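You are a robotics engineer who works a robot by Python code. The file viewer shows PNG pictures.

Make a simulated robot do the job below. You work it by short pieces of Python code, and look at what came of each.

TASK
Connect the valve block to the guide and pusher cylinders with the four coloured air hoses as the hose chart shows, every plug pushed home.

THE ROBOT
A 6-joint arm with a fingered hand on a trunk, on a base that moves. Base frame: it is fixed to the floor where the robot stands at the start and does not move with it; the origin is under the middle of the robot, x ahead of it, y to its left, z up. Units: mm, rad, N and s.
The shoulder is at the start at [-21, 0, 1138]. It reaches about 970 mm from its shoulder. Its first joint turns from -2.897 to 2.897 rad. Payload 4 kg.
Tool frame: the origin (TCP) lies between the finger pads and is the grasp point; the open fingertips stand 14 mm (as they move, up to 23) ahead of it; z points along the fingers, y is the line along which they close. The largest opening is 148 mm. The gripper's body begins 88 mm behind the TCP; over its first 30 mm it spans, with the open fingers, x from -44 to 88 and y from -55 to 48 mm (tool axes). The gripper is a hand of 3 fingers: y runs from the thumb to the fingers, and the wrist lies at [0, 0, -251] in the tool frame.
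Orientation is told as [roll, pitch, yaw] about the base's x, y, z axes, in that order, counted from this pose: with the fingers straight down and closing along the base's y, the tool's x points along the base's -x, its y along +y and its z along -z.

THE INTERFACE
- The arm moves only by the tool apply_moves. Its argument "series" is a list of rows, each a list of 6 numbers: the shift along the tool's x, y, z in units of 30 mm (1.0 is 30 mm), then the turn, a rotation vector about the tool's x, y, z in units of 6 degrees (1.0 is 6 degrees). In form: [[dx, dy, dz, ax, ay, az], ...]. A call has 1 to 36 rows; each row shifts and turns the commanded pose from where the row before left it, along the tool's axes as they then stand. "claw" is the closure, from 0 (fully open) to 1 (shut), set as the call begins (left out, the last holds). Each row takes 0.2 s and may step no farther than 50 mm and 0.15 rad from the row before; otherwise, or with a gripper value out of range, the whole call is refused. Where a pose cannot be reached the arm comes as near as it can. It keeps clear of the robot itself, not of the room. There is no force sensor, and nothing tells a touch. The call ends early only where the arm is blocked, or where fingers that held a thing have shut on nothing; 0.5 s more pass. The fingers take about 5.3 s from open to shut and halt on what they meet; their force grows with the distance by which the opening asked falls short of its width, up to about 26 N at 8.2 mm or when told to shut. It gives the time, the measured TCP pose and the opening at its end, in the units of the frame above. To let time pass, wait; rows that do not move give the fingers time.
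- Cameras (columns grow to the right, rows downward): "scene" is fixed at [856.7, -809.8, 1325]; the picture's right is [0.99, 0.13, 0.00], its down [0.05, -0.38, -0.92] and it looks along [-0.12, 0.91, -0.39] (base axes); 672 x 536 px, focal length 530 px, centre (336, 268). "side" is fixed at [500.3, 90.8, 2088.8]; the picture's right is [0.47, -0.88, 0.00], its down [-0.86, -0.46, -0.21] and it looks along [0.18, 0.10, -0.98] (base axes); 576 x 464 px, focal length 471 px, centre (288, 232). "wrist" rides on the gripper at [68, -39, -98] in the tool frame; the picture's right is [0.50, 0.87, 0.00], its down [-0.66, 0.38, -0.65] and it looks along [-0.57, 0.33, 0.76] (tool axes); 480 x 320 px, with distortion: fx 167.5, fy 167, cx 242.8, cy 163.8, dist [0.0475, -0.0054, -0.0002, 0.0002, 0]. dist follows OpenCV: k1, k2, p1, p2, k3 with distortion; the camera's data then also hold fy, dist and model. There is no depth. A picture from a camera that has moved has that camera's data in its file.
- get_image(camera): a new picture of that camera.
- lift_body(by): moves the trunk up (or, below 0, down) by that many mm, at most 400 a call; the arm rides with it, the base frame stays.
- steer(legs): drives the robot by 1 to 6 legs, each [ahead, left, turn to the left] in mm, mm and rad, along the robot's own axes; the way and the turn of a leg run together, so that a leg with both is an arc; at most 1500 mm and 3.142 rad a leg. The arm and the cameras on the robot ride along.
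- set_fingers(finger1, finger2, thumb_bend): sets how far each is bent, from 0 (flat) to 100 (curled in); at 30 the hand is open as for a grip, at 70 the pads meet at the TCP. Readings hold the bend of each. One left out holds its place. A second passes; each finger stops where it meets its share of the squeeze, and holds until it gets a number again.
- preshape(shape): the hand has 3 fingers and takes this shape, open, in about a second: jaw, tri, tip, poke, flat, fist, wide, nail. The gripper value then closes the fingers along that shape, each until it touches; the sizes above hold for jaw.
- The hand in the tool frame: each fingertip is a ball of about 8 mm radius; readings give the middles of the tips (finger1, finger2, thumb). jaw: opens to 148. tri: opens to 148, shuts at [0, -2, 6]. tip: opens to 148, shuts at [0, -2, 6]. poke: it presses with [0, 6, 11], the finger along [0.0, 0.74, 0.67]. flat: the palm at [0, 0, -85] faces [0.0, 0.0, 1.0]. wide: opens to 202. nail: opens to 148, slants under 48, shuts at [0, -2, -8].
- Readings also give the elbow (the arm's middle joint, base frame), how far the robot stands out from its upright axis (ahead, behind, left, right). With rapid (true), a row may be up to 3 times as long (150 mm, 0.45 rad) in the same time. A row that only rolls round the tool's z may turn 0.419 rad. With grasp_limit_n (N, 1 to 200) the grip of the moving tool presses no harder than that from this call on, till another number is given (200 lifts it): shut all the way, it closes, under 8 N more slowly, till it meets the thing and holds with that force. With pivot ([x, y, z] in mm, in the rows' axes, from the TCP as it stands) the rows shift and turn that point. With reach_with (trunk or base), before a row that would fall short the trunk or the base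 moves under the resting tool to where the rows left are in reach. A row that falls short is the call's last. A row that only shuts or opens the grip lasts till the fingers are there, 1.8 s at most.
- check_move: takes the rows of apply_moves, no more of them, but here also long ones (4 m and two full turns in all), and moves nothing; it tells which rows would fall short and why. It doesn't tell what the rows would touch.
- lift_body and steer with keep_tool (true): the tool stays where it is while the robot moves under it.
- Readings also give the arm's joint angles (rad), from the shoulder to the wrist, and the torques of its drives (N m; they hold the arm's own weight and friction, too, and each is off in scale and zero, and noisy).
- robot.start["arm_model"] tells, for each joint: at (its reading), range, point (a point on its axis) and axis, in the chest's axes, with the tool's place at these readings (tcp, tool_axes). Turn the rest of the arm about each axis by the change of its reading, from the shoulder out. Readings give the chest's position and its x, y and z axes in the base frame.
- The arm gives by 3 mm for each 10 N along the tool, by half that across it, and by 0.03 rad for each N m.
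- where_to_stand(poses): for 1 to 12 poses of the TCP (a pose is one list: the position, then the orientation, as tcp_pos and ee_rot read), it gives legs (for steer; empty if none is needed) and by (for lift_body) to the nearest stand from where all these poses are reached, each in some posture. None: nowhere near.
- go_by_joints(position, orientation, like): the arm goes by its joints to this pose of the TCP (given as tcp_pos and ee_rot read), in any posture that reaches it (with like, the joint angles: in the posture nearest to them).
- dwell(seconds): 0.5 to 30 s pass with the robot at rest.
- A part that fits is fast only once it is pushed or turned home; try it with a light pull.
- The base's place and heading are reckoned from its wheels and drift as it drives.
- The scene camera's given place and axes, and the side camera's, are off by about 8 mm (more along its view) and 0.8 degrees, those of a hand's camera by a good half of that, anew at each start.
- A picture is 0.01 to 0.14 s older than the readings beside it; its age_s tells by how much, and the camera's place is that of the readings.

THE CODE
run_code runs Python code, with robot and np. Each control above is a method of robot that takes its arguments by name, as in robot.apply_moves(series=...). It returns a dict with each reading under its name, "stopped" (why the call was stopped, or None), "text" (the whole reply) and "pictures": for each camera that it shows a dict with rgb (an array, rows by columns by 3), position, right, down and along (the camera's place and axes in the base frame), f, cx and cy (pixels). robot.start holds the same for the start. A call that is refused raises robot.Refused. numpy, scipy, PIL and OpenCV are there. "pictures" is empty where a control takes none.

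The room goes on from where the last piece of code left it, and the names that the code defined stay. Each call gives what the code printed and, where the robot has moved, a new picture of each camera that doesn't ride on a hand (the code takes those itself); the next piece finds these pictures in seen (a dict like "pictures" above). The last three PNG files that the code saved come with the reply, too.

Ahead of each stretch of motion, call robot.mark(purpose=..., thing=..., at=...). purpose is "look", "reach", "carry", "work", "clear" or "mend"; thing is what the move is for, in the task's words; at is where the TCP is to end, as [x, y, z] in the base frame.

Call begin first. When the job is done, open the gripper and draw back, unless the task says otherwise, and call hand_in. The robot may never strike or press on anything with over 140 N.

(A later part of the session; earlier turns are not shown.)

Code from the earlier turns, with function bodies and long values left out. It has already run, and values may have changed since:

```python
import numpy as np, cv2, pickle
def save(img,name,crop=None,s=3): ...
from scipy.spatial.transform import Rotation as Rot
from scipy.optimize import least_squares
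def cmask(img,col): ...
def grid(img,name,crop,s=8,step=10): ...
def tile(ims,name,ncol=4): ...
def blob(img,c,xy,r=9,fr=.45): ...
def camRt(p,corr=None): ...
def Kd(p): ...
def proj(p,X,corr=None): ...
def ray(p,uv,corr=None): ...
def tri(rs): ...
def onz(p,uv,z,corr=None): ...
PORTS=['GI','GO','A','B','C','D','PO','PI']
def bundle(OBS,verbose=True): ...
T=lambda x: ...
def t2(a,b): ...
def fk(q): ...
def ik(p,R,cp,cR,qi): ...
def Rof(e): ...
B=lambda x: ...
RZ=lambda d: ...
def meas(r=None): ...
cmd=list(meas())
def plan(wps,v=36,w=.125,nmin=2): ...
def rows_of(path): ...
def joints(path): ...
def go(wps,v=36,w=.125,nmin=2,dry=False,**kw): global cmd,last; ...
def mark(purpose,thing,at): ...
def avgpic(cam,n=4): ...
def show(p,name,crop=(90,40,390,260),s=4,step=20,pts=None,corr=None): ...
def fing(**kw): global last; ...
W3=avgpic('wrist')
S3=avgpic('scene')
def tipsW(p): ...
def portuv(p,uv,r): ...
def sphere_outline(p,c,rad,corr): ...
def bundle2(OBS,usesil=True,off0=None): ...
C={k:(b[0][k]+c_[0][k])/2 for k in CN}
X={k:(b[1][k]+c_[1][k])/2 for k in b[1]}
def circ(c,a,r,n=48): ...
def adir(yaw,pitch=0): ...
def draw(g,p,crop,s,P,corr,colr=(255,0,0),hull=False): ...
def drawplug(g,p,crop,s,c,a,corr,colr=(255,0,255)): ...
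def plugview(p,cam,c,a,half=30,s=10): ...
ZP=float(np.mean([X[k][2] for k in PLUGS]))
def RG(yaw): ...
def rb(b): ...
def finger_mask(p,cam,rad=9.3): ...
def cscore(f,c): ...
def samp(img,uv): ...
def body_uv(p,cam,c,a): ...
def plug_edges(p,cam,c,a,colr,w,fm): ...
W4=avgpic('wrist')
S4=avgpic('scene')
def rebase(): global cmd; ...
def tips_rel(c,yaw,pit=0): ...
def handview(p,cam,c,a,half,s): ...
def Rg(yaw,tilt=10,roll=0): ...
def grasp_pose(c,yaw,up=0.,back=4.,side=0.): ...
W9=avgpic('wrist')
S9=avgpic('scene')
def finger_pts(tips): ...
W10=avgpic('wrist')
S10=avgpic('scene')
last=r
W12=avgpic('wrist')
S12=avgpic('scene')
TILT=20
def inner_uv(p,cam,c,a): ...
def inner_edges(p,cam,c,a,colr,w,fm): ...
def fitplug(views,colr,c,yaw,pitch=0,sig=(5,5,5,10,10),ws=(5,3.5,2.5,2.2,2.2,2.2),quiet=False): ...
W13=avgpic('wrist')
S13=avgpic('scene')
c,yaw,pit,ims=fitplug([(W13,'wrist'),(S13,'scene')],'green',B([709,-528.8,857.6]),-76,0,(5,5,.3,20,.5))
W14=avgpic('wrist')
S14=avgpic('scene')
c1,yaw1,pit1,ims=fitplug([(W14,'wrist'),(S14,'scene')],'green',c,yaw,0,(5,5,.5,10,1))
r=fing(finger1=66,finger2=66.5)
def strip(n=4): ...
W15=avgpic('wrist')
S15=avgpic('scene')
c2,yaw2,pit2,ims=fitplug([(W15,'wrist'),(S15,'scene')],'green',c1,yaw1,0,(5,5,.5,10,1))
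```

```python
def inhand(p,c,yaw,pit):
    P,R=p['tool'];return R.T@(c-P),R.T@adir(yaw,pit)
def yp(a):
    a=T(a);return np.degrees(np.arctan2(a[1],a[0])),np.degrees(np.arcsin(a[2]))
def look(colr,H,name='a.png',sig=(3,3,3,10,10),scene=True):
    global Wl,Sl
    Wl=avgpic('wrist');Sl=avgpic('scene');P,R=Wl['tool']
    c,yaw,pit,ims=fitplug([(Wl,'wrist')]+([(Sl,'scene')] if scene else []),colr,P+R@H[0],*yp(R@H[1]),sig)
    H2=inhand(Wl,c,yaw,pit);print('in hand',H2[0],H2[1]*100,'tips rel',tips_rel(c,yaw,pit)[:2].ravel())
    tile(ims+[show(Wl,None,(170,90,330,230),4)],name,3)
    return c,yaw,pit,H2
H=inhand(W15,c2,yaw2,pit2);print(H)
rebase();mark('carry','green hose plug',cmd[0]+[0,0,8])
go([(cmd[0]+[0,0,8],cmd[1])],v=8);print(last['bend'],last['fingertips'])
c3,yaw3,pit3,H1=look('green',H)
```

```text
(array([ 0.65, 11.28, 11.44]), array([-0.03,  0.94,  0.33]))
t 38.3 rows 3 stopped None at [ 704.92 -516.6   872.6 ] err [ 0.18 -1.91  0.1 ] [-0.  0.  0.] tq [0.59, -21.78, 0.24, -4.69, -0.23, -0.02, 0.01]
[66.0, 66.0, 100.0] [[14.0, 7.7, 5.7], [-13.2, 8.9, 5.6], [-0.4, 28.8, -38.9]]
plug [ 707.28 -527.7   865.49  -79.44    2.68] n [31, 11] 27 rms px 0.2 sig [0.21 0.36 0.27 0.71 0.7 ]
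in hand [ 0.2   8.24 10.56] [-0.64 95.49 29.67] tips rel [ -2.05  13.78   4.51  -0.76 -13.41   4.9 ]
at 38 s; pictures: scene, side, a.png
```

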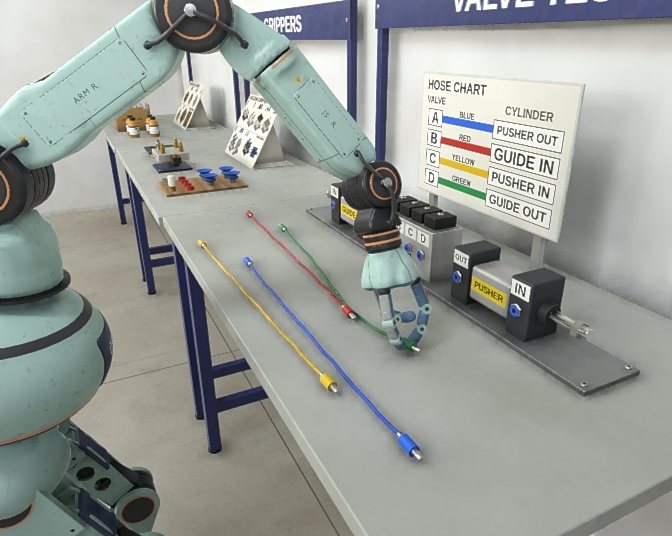

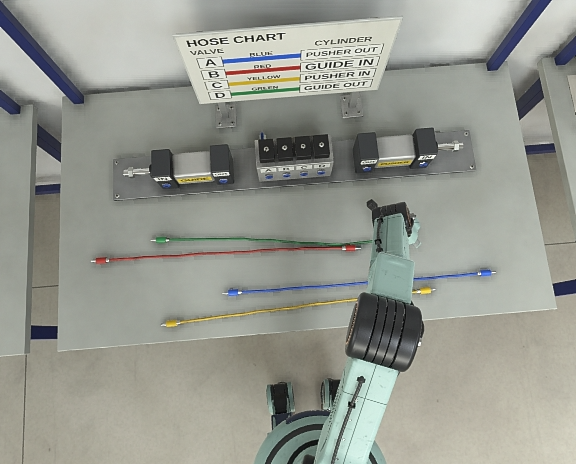

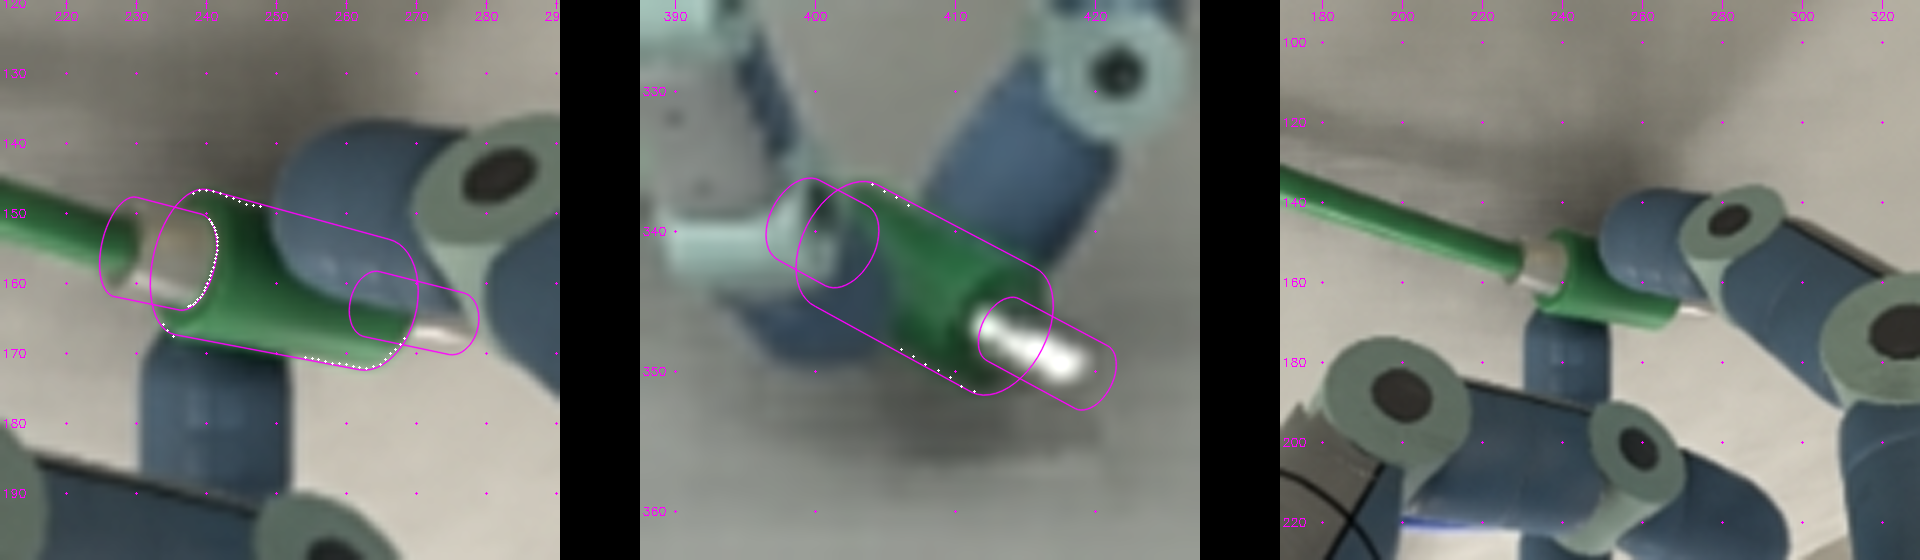

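```python
last=robot.dwell(seconds=1.0);print(last['bend'],last['fingertips'])
c3,yaw3,pit3,H1=look('green',H1)
```

```text
[66.0, 66.0, 100.0] [[14.0, 7.7, 5.7], [-13.2, 8.9, 5.6], [0.9, 27.8, -38.7]]
plug [ 707.38 -527.87  865.27  -79.33    2.83] n [30, 11] 27 rms px 0.18 sig [0.23 0.36 0.27 0.77 0.71]
in hand [ 0.19  8.47 10.66] [-0.44 95.57 29.42] tips rel [ -2.26  13.79   4.55  -1.02 -13.41   4.93]
at 39 s; pictures: scene, side, a.png
```

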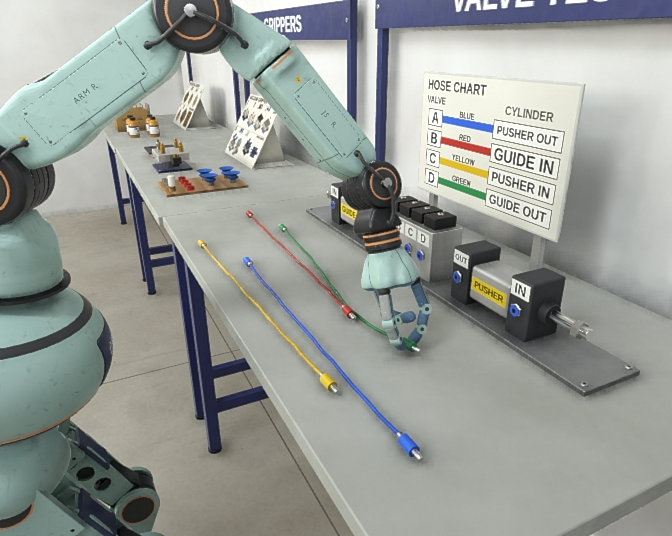

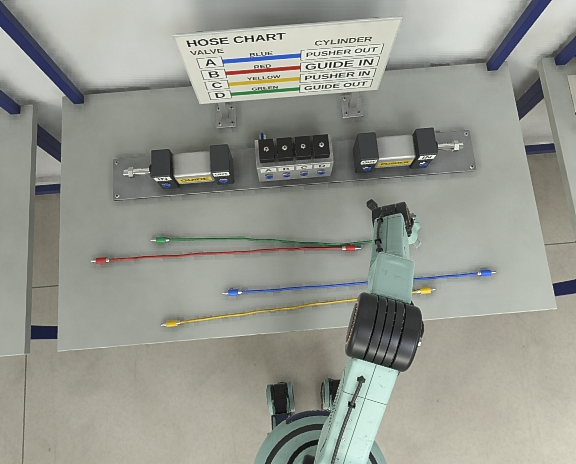

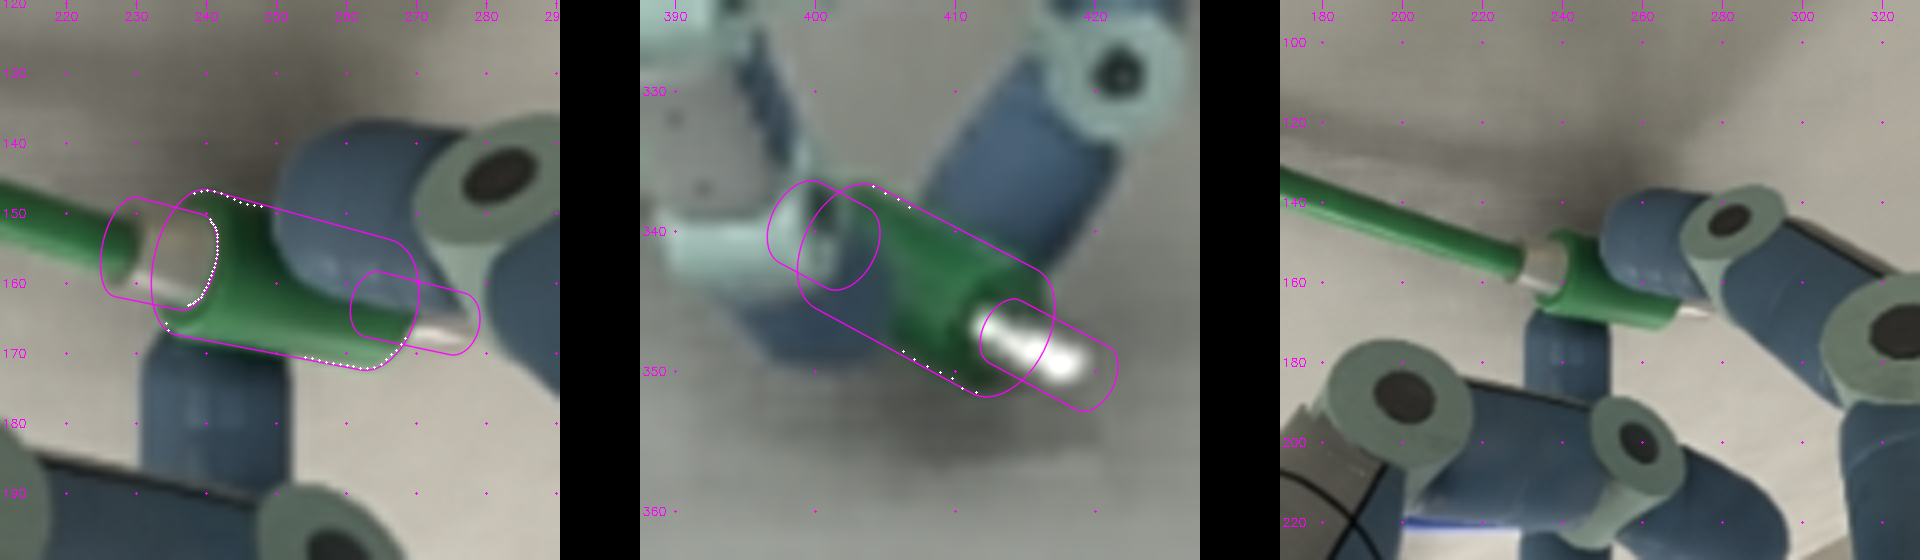

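```python
def align(a,b):
    v=np.cross(a,b);s=np.linalg.norm(v)
    return np.eye(3) if s<1e-9 else Rot.from_rotvec(v/s*np.arctan2(s,a@b)).as_matrix()
AX=adir(0)
def port_pose(pt,H,gap,R=None):
    R=Rg(0,TILT) if R is None else R
    R=align(R@H[1],AX)@R
    return pt-AX*(27+gap)-R@H[0],R
H=H1;rebase();tg=port_pose(X['D'],H,25)
mark('carry','green hose plug to valve port D',tg[0])
go([(cmd[0]+B([15,10,50]),Rg(-72,TILT)),(B([775,-400,945]),Rg(-30,TILT)),tg],v=24,w=.11);print(last['bend'],last['fingertips'])
c3,yaw3,pit3,H1=look('green',H)
```

```text
t 42.9 rows 16 stopped None at [ 812.29 -307.71  919.8 ] err [-0.68  2.51  0.38] [-0.18  0.26 -0.08] tq [0.45, -22.74, 0.25, -4.71, 0.13, -0.48, -0.07]
[66.0, 66.0, 100.0] [[13.1, 8.6, 6.3], [-13.2, 8.9, 5.6], [-0.1, 27.0, -41.2]]
plug [ 823.5  -307.51  912.05   -0.08   -0.26] n [0, 0] 0 rms px 0.0 sig [ 3.  3.  3. 10. 10.]
in hand [ 0.19  8.47 10.66] [-0.44 95.57 29.42] tips rel [ -1.22  12.91   4.17  -1.02 -13.38   5.  ]
at 43 s; pictures: scene, side, a.png
```

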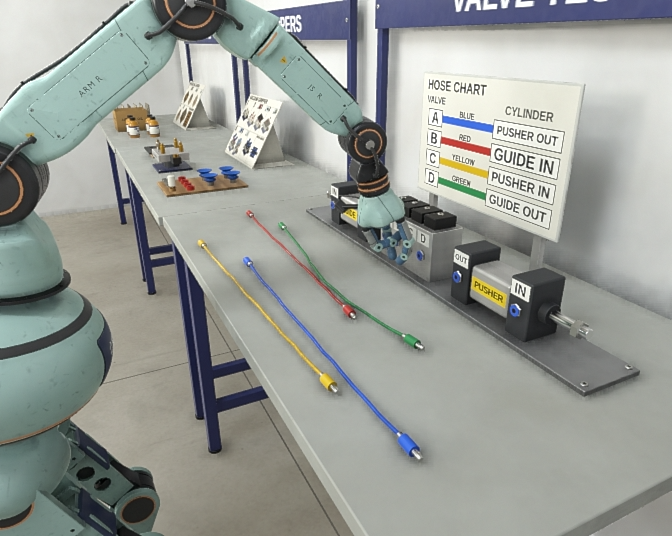

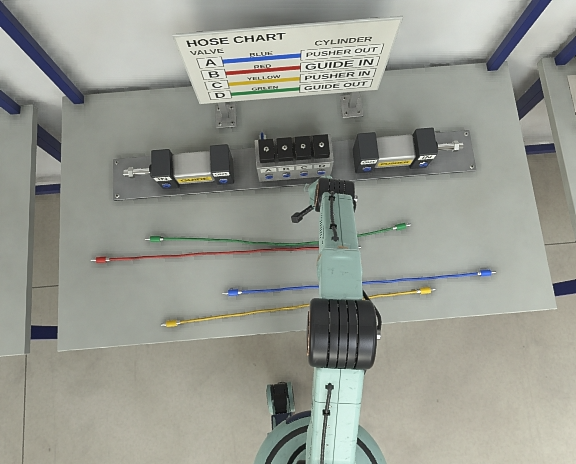

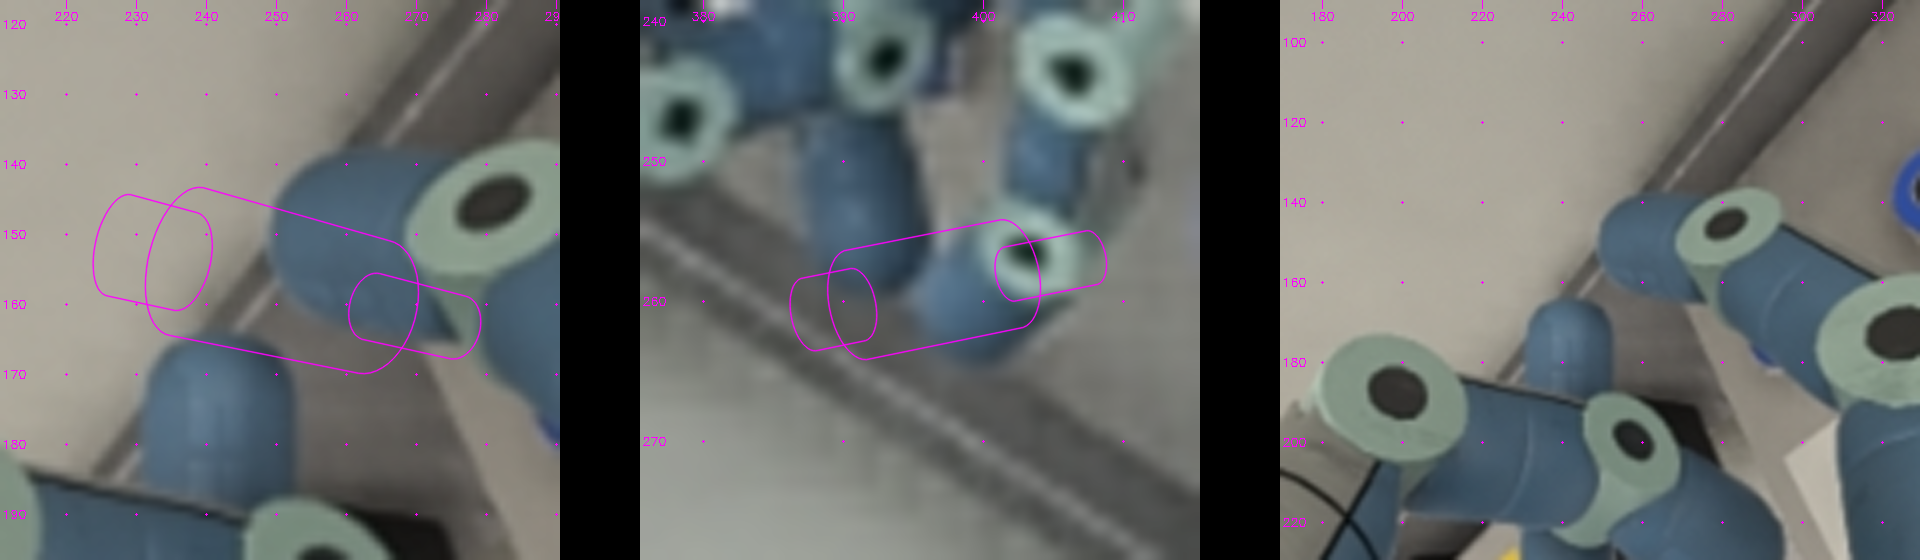

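```python
CAL=[Wl]
def find(colr,uv,yaw):
    pd=avgpic('side');ps=avgpic('scene');uv=blob(pd['rgb'],colr,uv,8)
    return fitplug([(pd,'side'),(ps,'scene')],colr,onz(pd,uv,ZP,C['side']),yaw,0,(4,4,.3,20,.5))
show(Wl,'c.png',(0,0,480,320),3,pts=[X[k] for k in PORTS])
c,yaw,pit,ims=find('green',(401,227),-76);tile(ims,'b.png',2)
TILT=13
mark('mend','green hose plug',grasp_pose(c,yaw,4.5)[0])
fing(finger1=61.5,finger2=61.5)
go([(B([780,-420,915]),Rg(-40,TILT)),grasp_pose(c,yaw,22,4)],grasp_limit_n=10)
def look_table(colr,c,yaw,name='a.png'):
    global Wl,Sl
    Wl=avgpic('wrist');Sl=avgpic('scene')
    c,yaw,pit,ims=fitplug([(Wl,'wrist')],colr,np.r_[c[:2],857.6],yaw,0,(5,5,.15,20,.3));print(tips_rel(c,yaw)[:2].ravel())
    tile(ims+[handview(Sl,'scene',c,adir(yaw),28,10)],name,2)
    return c,yaw
c,yaw=look_table('green',c,yaw)
```

```text
plug [ 725.91 -512.57  857.99  -76.17    0.07] n [22, 38] 0 rms px 0.24 sig [0.37 0.58 0.27 1.7  0.5 ]
t 44.2 bend [62.0, 62.0, 100.0] tips [[20.3, 12.5, 6.1], [-19.2, 10.5, 6.0], [0.5, 28.5, -39.3]] w 36.6 stopped None err [-0.68  2.15  0.58]
t 47.1 rows 13 stopped None at [ 722.43 -498.41  883.1 ] err [ 0.02 -0.07 -0.87] [ 0.31 -0.1   0.14] tq [1.09, -22.28, 0.22, -4.49, -0.24, -0.23, 0.03]
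plug [ 725.54 -512.74  857.57  -82.15    0.02] n [56] 28 rms px 0.18 sig [0.12 0.18 0.15 0.43 0.29]
[ -4.11  21.63  22.14   0.15 -20.76  22.77]
at 47 s; pictures: scene, side, c.png, b.png, a.png
```

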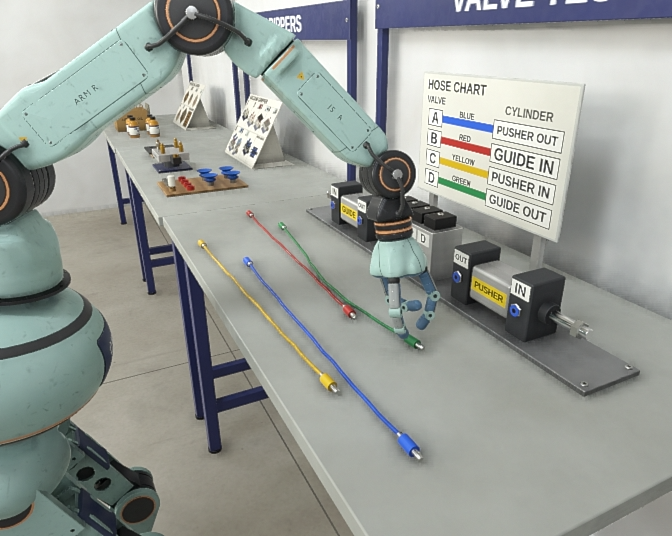

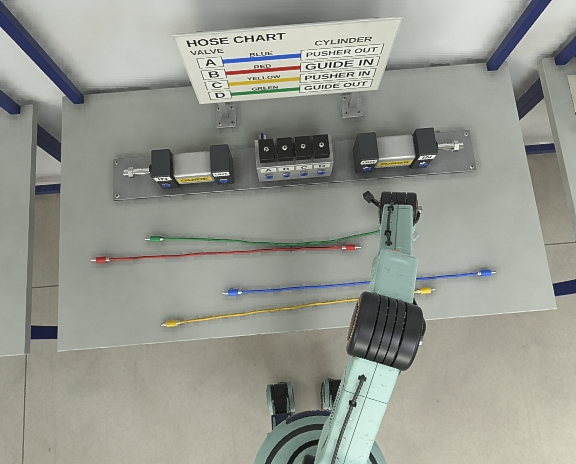

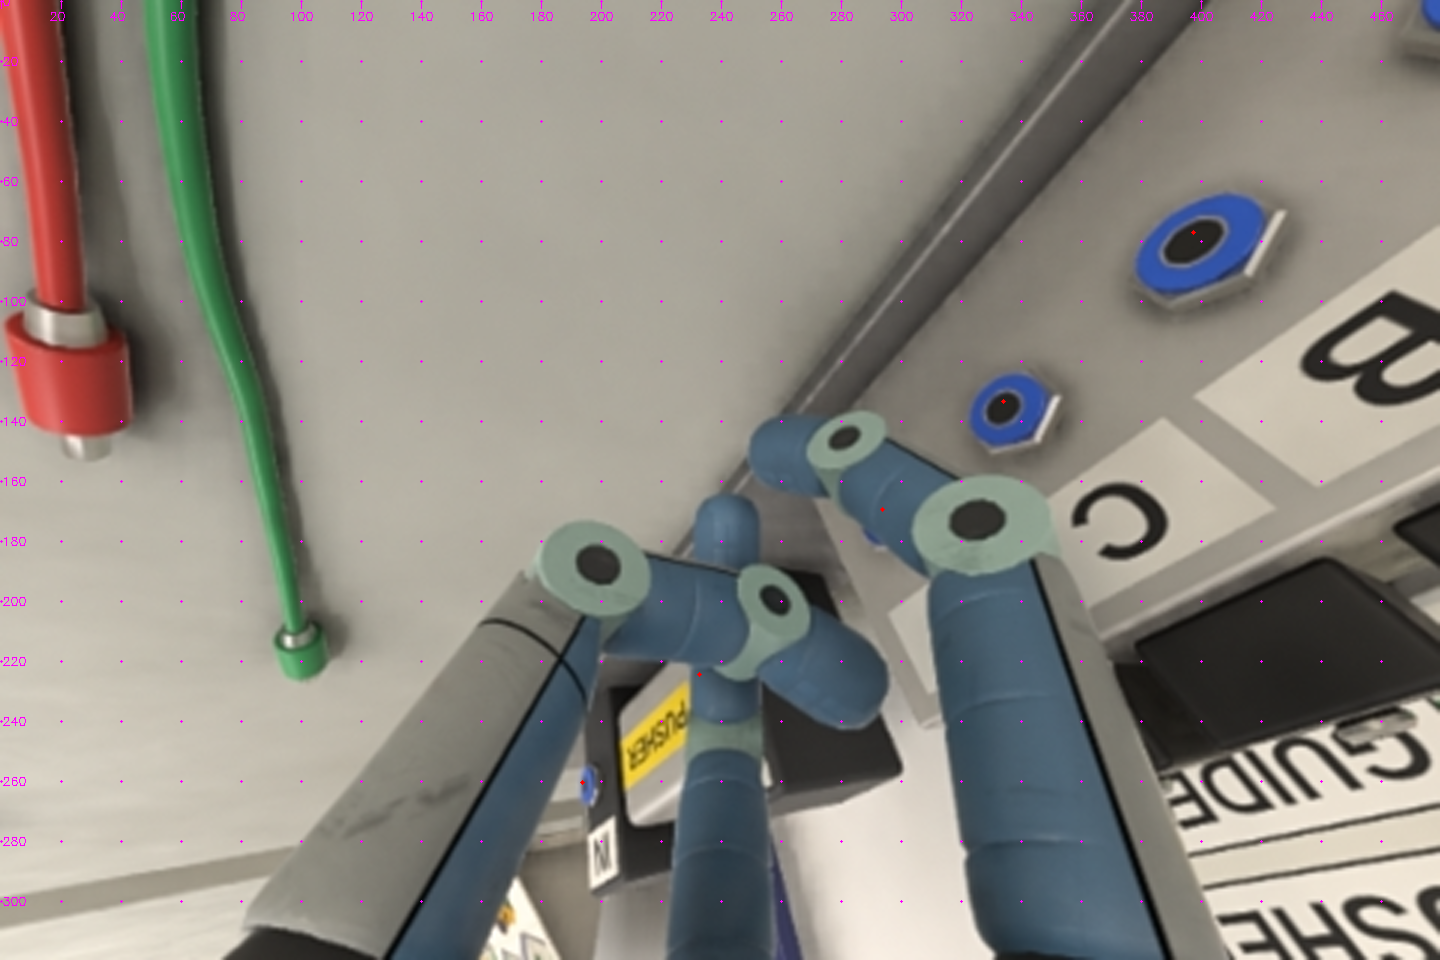

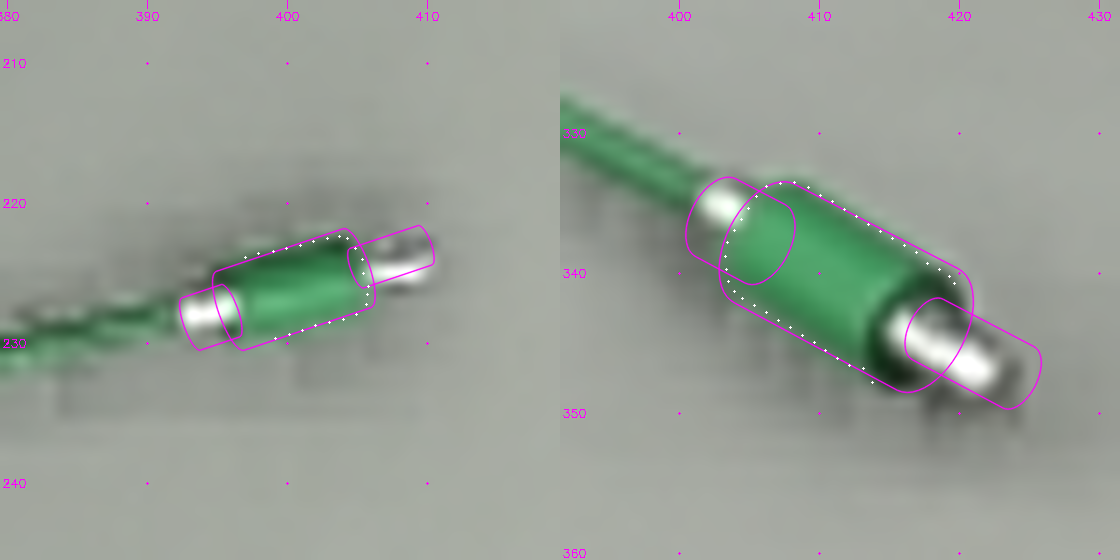

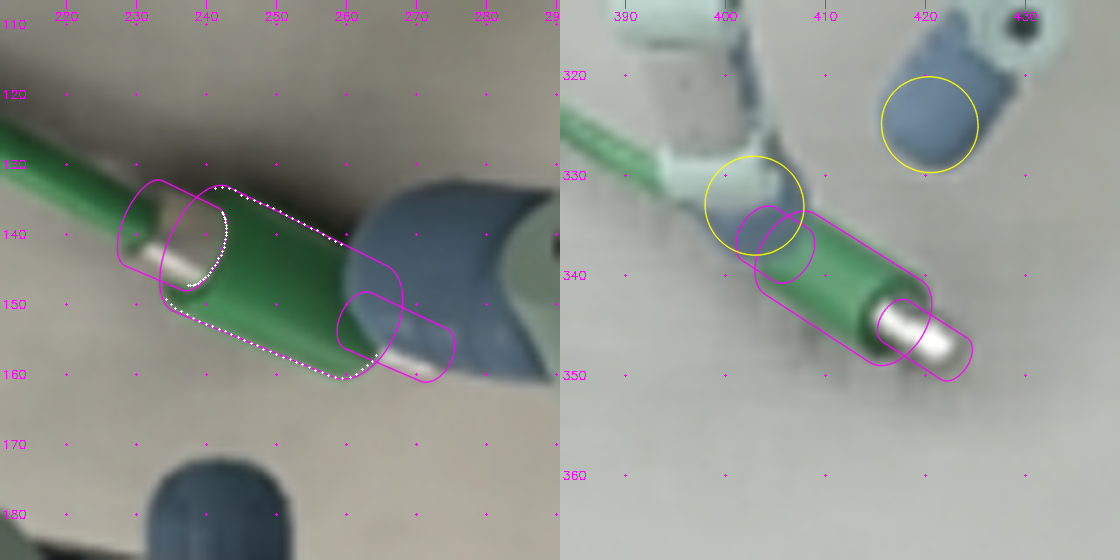

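```python
from scipy.spatial import ConvexHull
def sdist(uv,q):
    eq=ConvexHull(uv).equations
    return (q@eq[:,:2].T+eq[:,2]).max(1)
def fitplug(views,colr,c,yaw,pitch=0,sig=(5,5,5,10,10),ws=(5,3.5,2.5,2.2,2.2,2.2),quiet=False,extra=None):
    x0=np.r_[T(c),yaw,pitch];x=x0.copy()
    fms=[finger_mask(p,cam) if 'tips' in p else np.zeros(p['rgb'].shape[:2]) for p,cam in views]
    for w in ws:
        Es=[plug_edges(p,cam,B(x[:3]),adir(*x[3:]),colr,w if cam=='wrist' else min(w,2),fm) for (p,cam),fm in zip(views,fms)]
        Is=[inner_edges(p,cam,B(x[:3]),adir(*x[3:]),colr,w,fm) for (p,cam),fm in zip(views,fms)]
        def res(x):
            r=[(x-x0)/np.array(sig)]
            if extra:r.append(extra(B(x[:3]),adir(*x[3:])))
            for (p,cam),E,I in zip(views,Es,Is):
                for e,f in((E,body_uv),(I,inner_uv)):
                    if len(e):r.append(sdist(f(p,cam,B(x[:3]),adir(*x[3:])),e[:,:2])/(.6 if cam=='wrist' else .8))
            return np.concatenate(r)
        s=least_squares(res,x,loss='soft_l1');x=s.x
    global NE;NE=len(Es[0])
    if not quiet:print('plug',x,'n',[len(E) for E in Es],len(Is[0]),'rms px',round(.6*np.sqrt(np.mean(s.fun**2)),2),'sig',np.sqrt(np.diag(np.linalg.inv(s.jac.T@s.jac))))
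    ims=[]
    for (p,cam),E,I in zip(views,Es,Is):
        half=40 if cam=='wrist' else 20;sc_=7 if cam=='wrist' else 14
        u,v=proj(p,B(x[:3]),C[cam]).round().astype(int);g=plugview(p,cam,B(x[:3]),adir(*x[3:]),half,sc_)
        for e in np.r_[E,I]:cv2.circle(g,(int((e[0]-max(u-half,0)+.5)*sc_),int((e[1]-max(v-half,0)+.5)*sc_)),1,(255,255,255),-1)
        ims.append(g)
    return B(x[:3]),x[3],x[4],ims
for W,S,c0,y0 in[(W3,S3,[730,-560,857.6],-90),(W4,S4,[730,-560,857.6],-90),(W9,S9,[725,-566,857.6],-85),(W10,S10,[725,-566,857.6],-88),(W12,S12,[709,-529,857.6],-77),(W13,S13,[708,-530,857.6],-77),(W14,S14,[708,-529,857.6],-77),(Wl,Sl,T(c),-79)]:
    fitplug([(W,'wrist')],'green',B(c0),y0,0,(5,5,.15,20,.3));fitplug([(W,'wrist')],'green',B(c0),y0,0,(5,5,5,20,20));fitplug([(S,'scene')],'green',B(c0),y0,0,(5,5,.15,20,.3));print()
```

```text
plug [ 730.24 -560.13  857.61  -91.45    0.21] n [69] 27 rms px 0.19 sig [0.09 0.19 0.15 0.5  0.36]
plug [ 730.02 -561.23  856.69  -91.13    2.19] n [69] 27 rms px 0.17 sig [0.29 1.18 1.25 0.55 1.1 ]
plug [ 730.76 -559.99  857.6   -90.72    0.  ] n [40] 0 rms px 0.16 sig [0.37 0.68 0.15 2.48 0.3 ]

plug [ 730.84 -559.04  857.55  -90.52    0.08] n [74] 25 rms px 0.27 sig [0.09 0.26 0.16 0.45 0.27]
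plug [ 730.21 -561.52  855.87  -90.18    1.49] n [72] 26 rms px 0.24 sig [0.27 1.03 0.71 0.47 0.73]
plug [ 730.74 -560.18  857.6   -90.7     0.01] n [40] 0 rms px 0.18 sig [0.38 0.66 0.15 2.51 0.3 ]

plug [ 724.71 -566.29  857.6   -91.23   -0.  ] n [45] 29 rms px 0.12 sig [0.12 0.18 0.15 0.64 0.3 ]
plug [ 724.6  -566.41  857.37  -91.28   -0.06] n [45] 29 rms px 0.12 sig [0.62 0.91 1.21 1.63 2.88]
plug [ 725.54 -565.28  857.6   -90.97    0.01] n [41] 0 rms px 0.15 sig [0.36 0.66 0.15 2.31 0.3 ]

plug [ 724.69 -566.7   857.69  -91.2     0.33] n [43] 26 rms px 0.25 sig [0.19 0.27 0.18 0.58 0.39]
plug [ 725.57 -565.36  858.74  -91.3     0.14] n [45] 26 rms px 0.19 sig [0.69 1.12 0.8  0.61 0.89]
plug [ 725.59 -565.39  857.6   -88.93    0.  ] n [21] 0 rms px 0.08 sig [0.49 0.78 0.15 3.51 0.3 ]

plug [ 709.18 -528.78  857.47  -76.39   -0.01] n [93] 33 rms px 0.3 sig [0.19 0.15 0.18 0.56 0.28]
plug [ 708.48 -529.4   856.72  -75.09    1.17] n [93] 33 rms px 0.31 sig [0.34 0.3  0.35 1.03 0.91]
plug [ 708.4  -528.87  857.6   -78.35    0.  ] n [21] 0 rms px 0.06 sig [0.71 0.73 0.15 5.99 0.3 ]

plug [ 707.76 -530.09  857.63  -80.66    0.15] n [67] 27 rms px 0.17 sig [0.12 0.2  0.15 0.56 0.32]
plug [ 707.84 -530.1   857.75  -80.32    0.85] n [66] 27 rms px 0.15 sig [0.4  0.87 0.75 0.73 0.91]
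plug [ 707.54 -527.87  857.6   -81.19    0.  ] n [27] 0 rms px 0.17 sig [0.46 1.82 0.15 3.09 0.3 ]

plug [ 707.98 -528.8   857.69  -80.4     0.19] n [71] 27 rms px 0.18 sig [0.15 0.25 0.18 0.54 0.32]
plug [ 708.49 -527.87  858.46  -80.68    0.1 ] n [72] 27 rms px 0.14 sig [0.37 0.73 0.55 0.62 0.68]
plug [ 707.29 -528.42  857.6   -77.94   -0.  ] n [28] 0 rms px 0.14 sig [0.49 0.87 0.15 3.46 0.3 ]

plug [ 725.47 -512.7   857.56  -83.09    0.03] n [56] 29 rms px 0.15 sig [0.12 0.18 0.15 0.62 0.29]
plug [ 725.14 -513.4   856.85  -82.7     0.82] n [55] 29 rms px 0.14 sig [0.45 0.83 0.89 0.86 1.16]
plug [ 726.3  -512.11  857.57  -82.87    0.  ] n [30] 0 rms px 0.16 sig [0.4  1.36 0.15 2.95 0.3 ]
at 47 s; pictures: none, as the robot has not moved
```

```python
c,yaw=look_table('green',c,yaw)
go([grasp_pose(c,yaw,4.6,4.5,0)],v=12)
c,yaw=look_table('green',c,yaw)
r=fing(finger1=69,finger2=69);print(r['joint torques'])
st=strip(4)
last=robot.dwell(seconds=0.5);print(last['bend'],last['fingertips'],last['joint torques'])
st+=strip(4);tile(st,'b.png',4)
H=inhand(Wl,c,yaw,0)
c3,yaw3,pit3,H1=look('green',H)
```

```text
plug [ 725.48 -512.69  857.58  -83.1     0.03] n [56] 29 rms px 0.15 sig [0.12 0.18 0.15 0.62 0.29]
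[ -4.41  21.62  22.13   0.55 -20.69  22.76]
t 48.4 rows 4 stopped None at [ 724.05 -496.84  866.8 ] err [0.39 0.81 0.23] [ 0.24 -0.09 -0.21] tq [1.05, -22.5, 0.21, -4.68, -0.17, -0.18, -0.08]
plug [ 726.61 -512.45  857.6   -82.81    0.04] n [63] 28 rms px 0.18 sig [0.14 0.18 0.14 0.59 0.27]
[ -2.74  20.81   5.8   -3.38 -21.79   6.48]
t 49.7 bend [65.0, 65.0, 100.0] tips [[14.5, 8.4, 8.4], [-13.5, 7.6, 7.9], [0.5, 28.5, -39.3]] w 38.1 stopped None err [0.48 0.39 0.53]
[0.41, -22.42, 0.28, -3.9, -0.01, 0.01, 0.07]
[65.0, 65.0, 100.0] [[14.5, 8.4, 8.4], [-13.3, 7.1, 7.9], [0.5, 28.5, -39.3]] [0.31, -21.78, 0.19, -3.99, 0.05, 0.14, 0.02]
plug [ 726.78 -512.27  857.55  -82.87   -0.08] n [31, 16] 22 rms px 0.14 sig [0.21 0.32 0.27 0.8  0.82]
in hand [ 0.83 12.7  12.71] [ 0.57 97.44 22.46] tips rel [ -5.08  13.7    3.26  -6.62 -14.1    3.4 ]
at 50 s; pictures: scene, side, b.png, a.png
```

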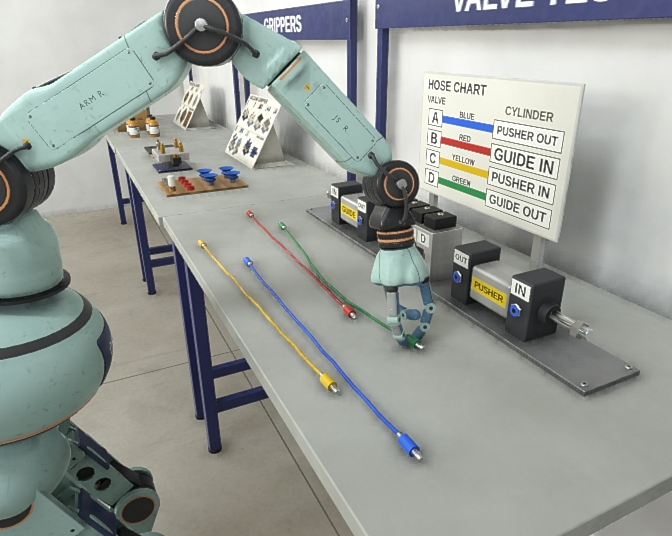

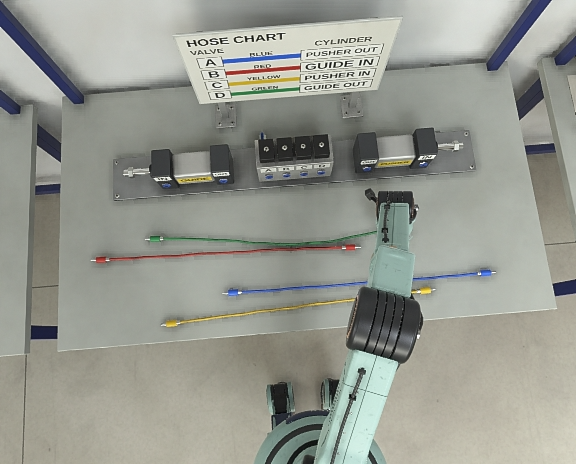

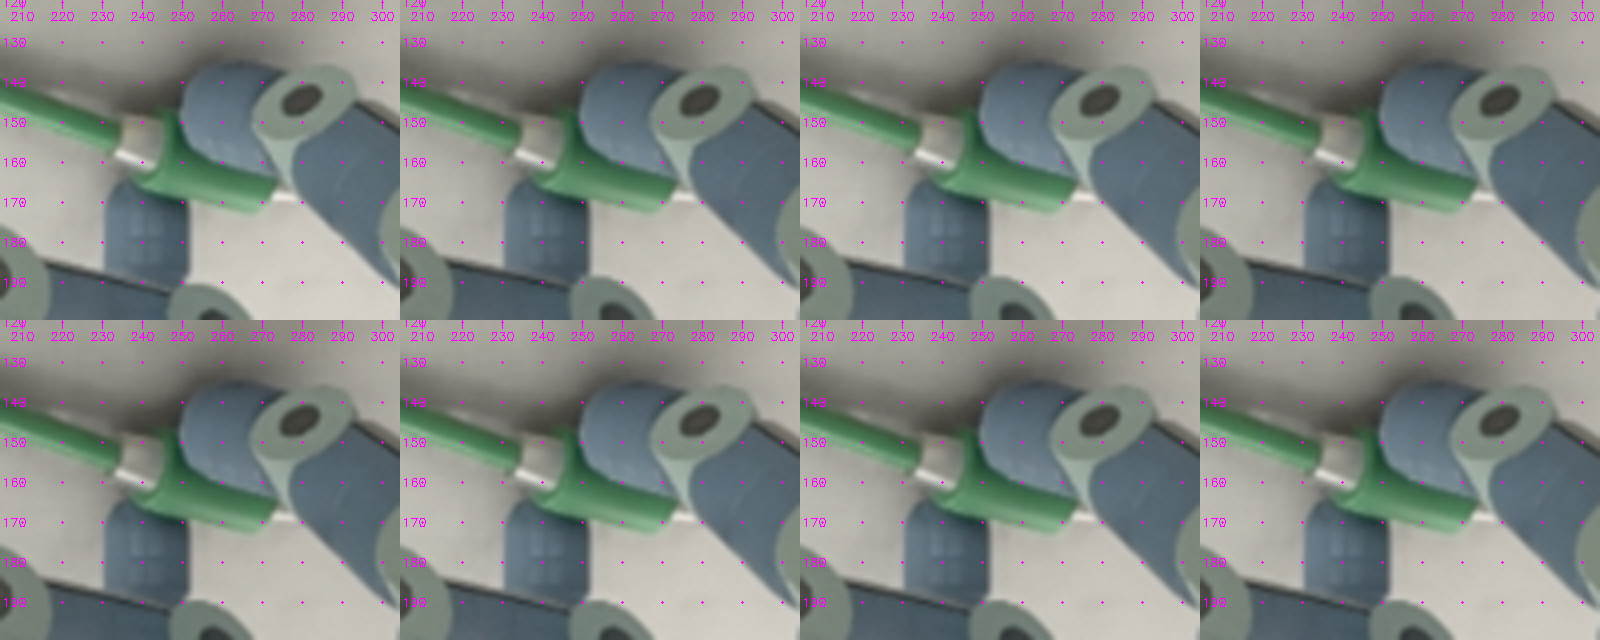

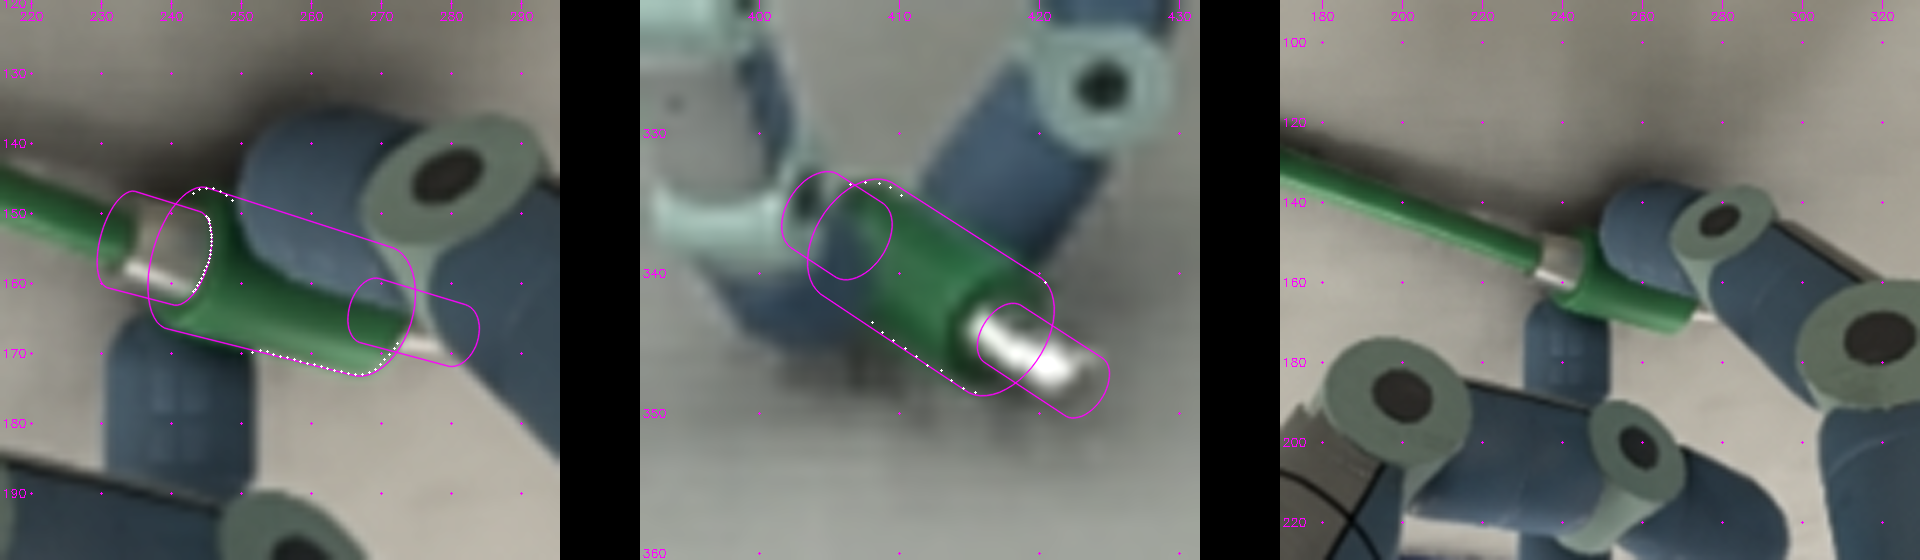

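```python
H=H1;mark('carry','green hose plug to valve port D',port_pose(X['D'],H,5)[0])
go([(cmd[0]+B([0,0,10]),cmd[1]),(cmd[0]+B([12,8,45]),Rg(-76,TILT))],v=12);print(last['bend'],last['fingertips'])
c3,yaw3,pit3,H1=look('green',H)
```

```text
t 52.0 rows 6 stopped None at [ 734.57 -488.79  911.3 ] err [-1.09  0.87 -0.27] [ 0.11 -0.21  0.08] tq [0.73, -22.56, 0.16, -5.03, -0.1, -0.02, 0.03]
[65.0, 65.0, 100.0] [[14.5, 8.4, 8.4], [-13.3, 7.1, 7.9], [0.5, 28.5, -39.3]]
plug [ 739.52 -503.11  902.33  -78.31    6.14] n [30, 12] 29 rms px 0.26 sig [0.21 0.38 0.3  0.81 0.91]
in hand [ 1.28 12.7  12.13] [-4.11 99.21 11.82] tips rel [ -5.25  12.98   3.3   -5.45 -14.85   3.41]
at 52 s; pictures: scene, side, a.png
```

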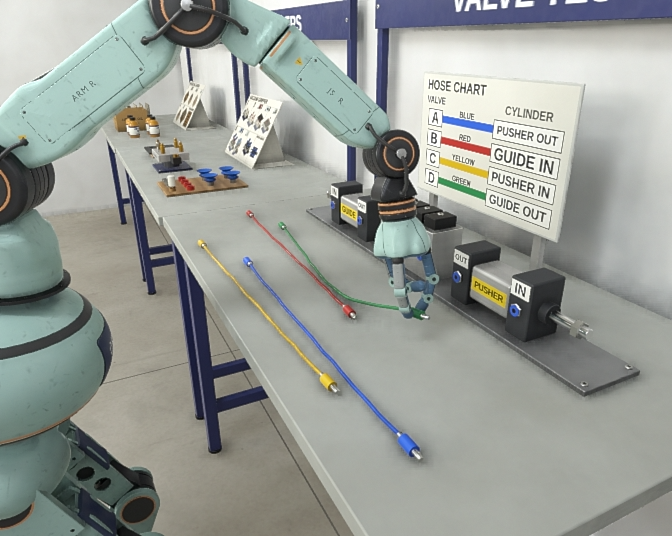

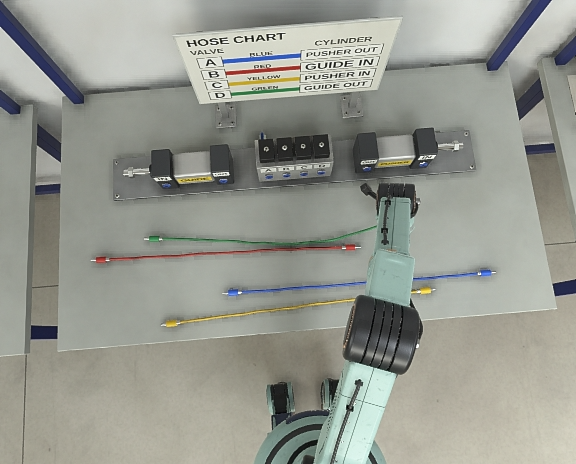

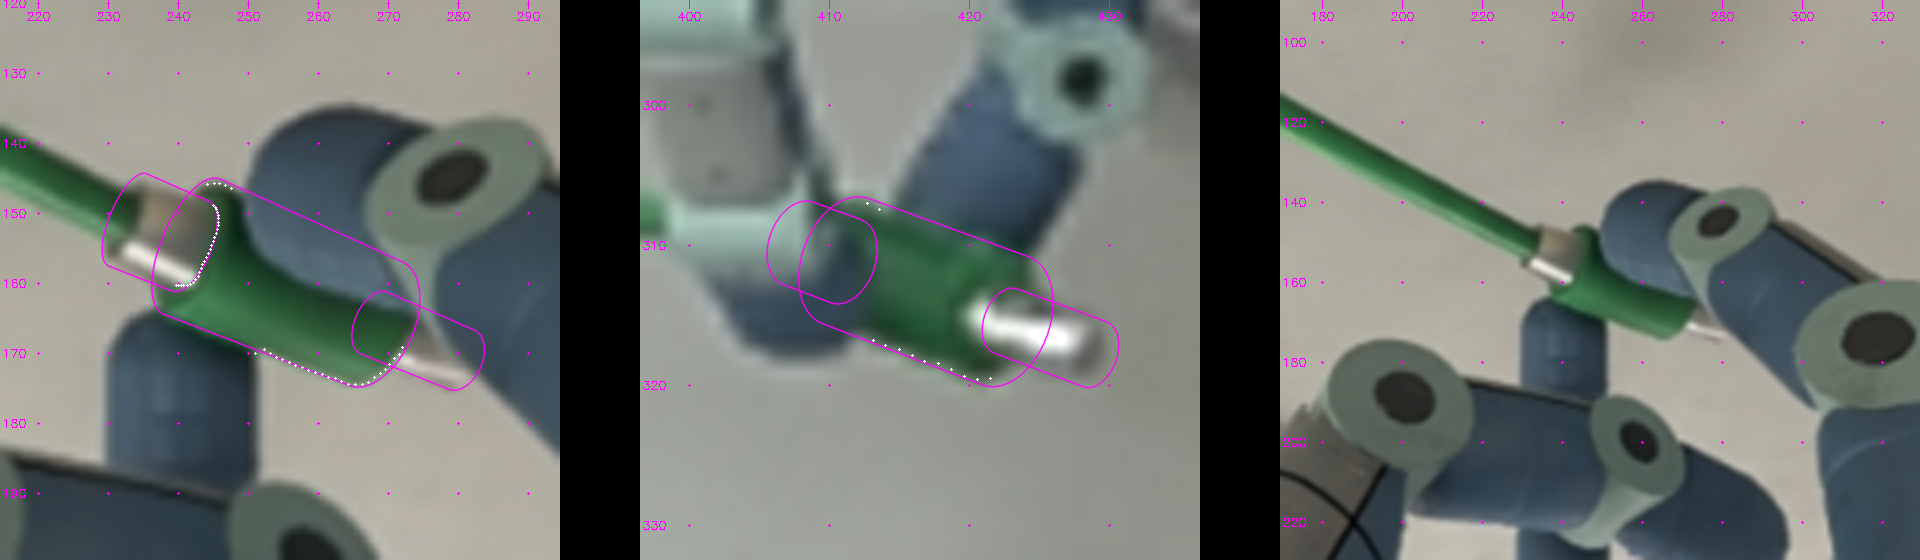

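```python
H=H1
go([(B([765,-410,922]),Rg(-42,TILT))],v=24,w=.11,grasp_limit_n=18);print(last['bend'],last['fingertips'])
c3,yaw3,pit3,H1=look('green',H)
```

```text
t 54.1 rows 8 stopped None at [ 765.08 -409.57  922.  ] err [ 0.08  0.43 -0.  ] [-0.11 -0.21 -0.  ] tq [0.7, -21.97, 0.25, -5.14, 0.05, -0.26, -0.07]
[65.0, 65.0, 100.0] [[13.8, 8.1, 8.7], [-13.3, 7.1, 7.9], [0.5, 28.5, -39.3]]
plug [ 775.71 -419.63  912.58  -43.74    7.62] n [30, 10] 29 rms px 0.18 sig [0.18 0.6  0.44 0.85 1.09]
in hand [-0.37 12.09 12.52] [-2.99 99.48  9.78] tips rel [ -4.76  14.02   3.48  -5.03 -13.1    4.04]
at 54 s; pictures: scene, side, a.png
```

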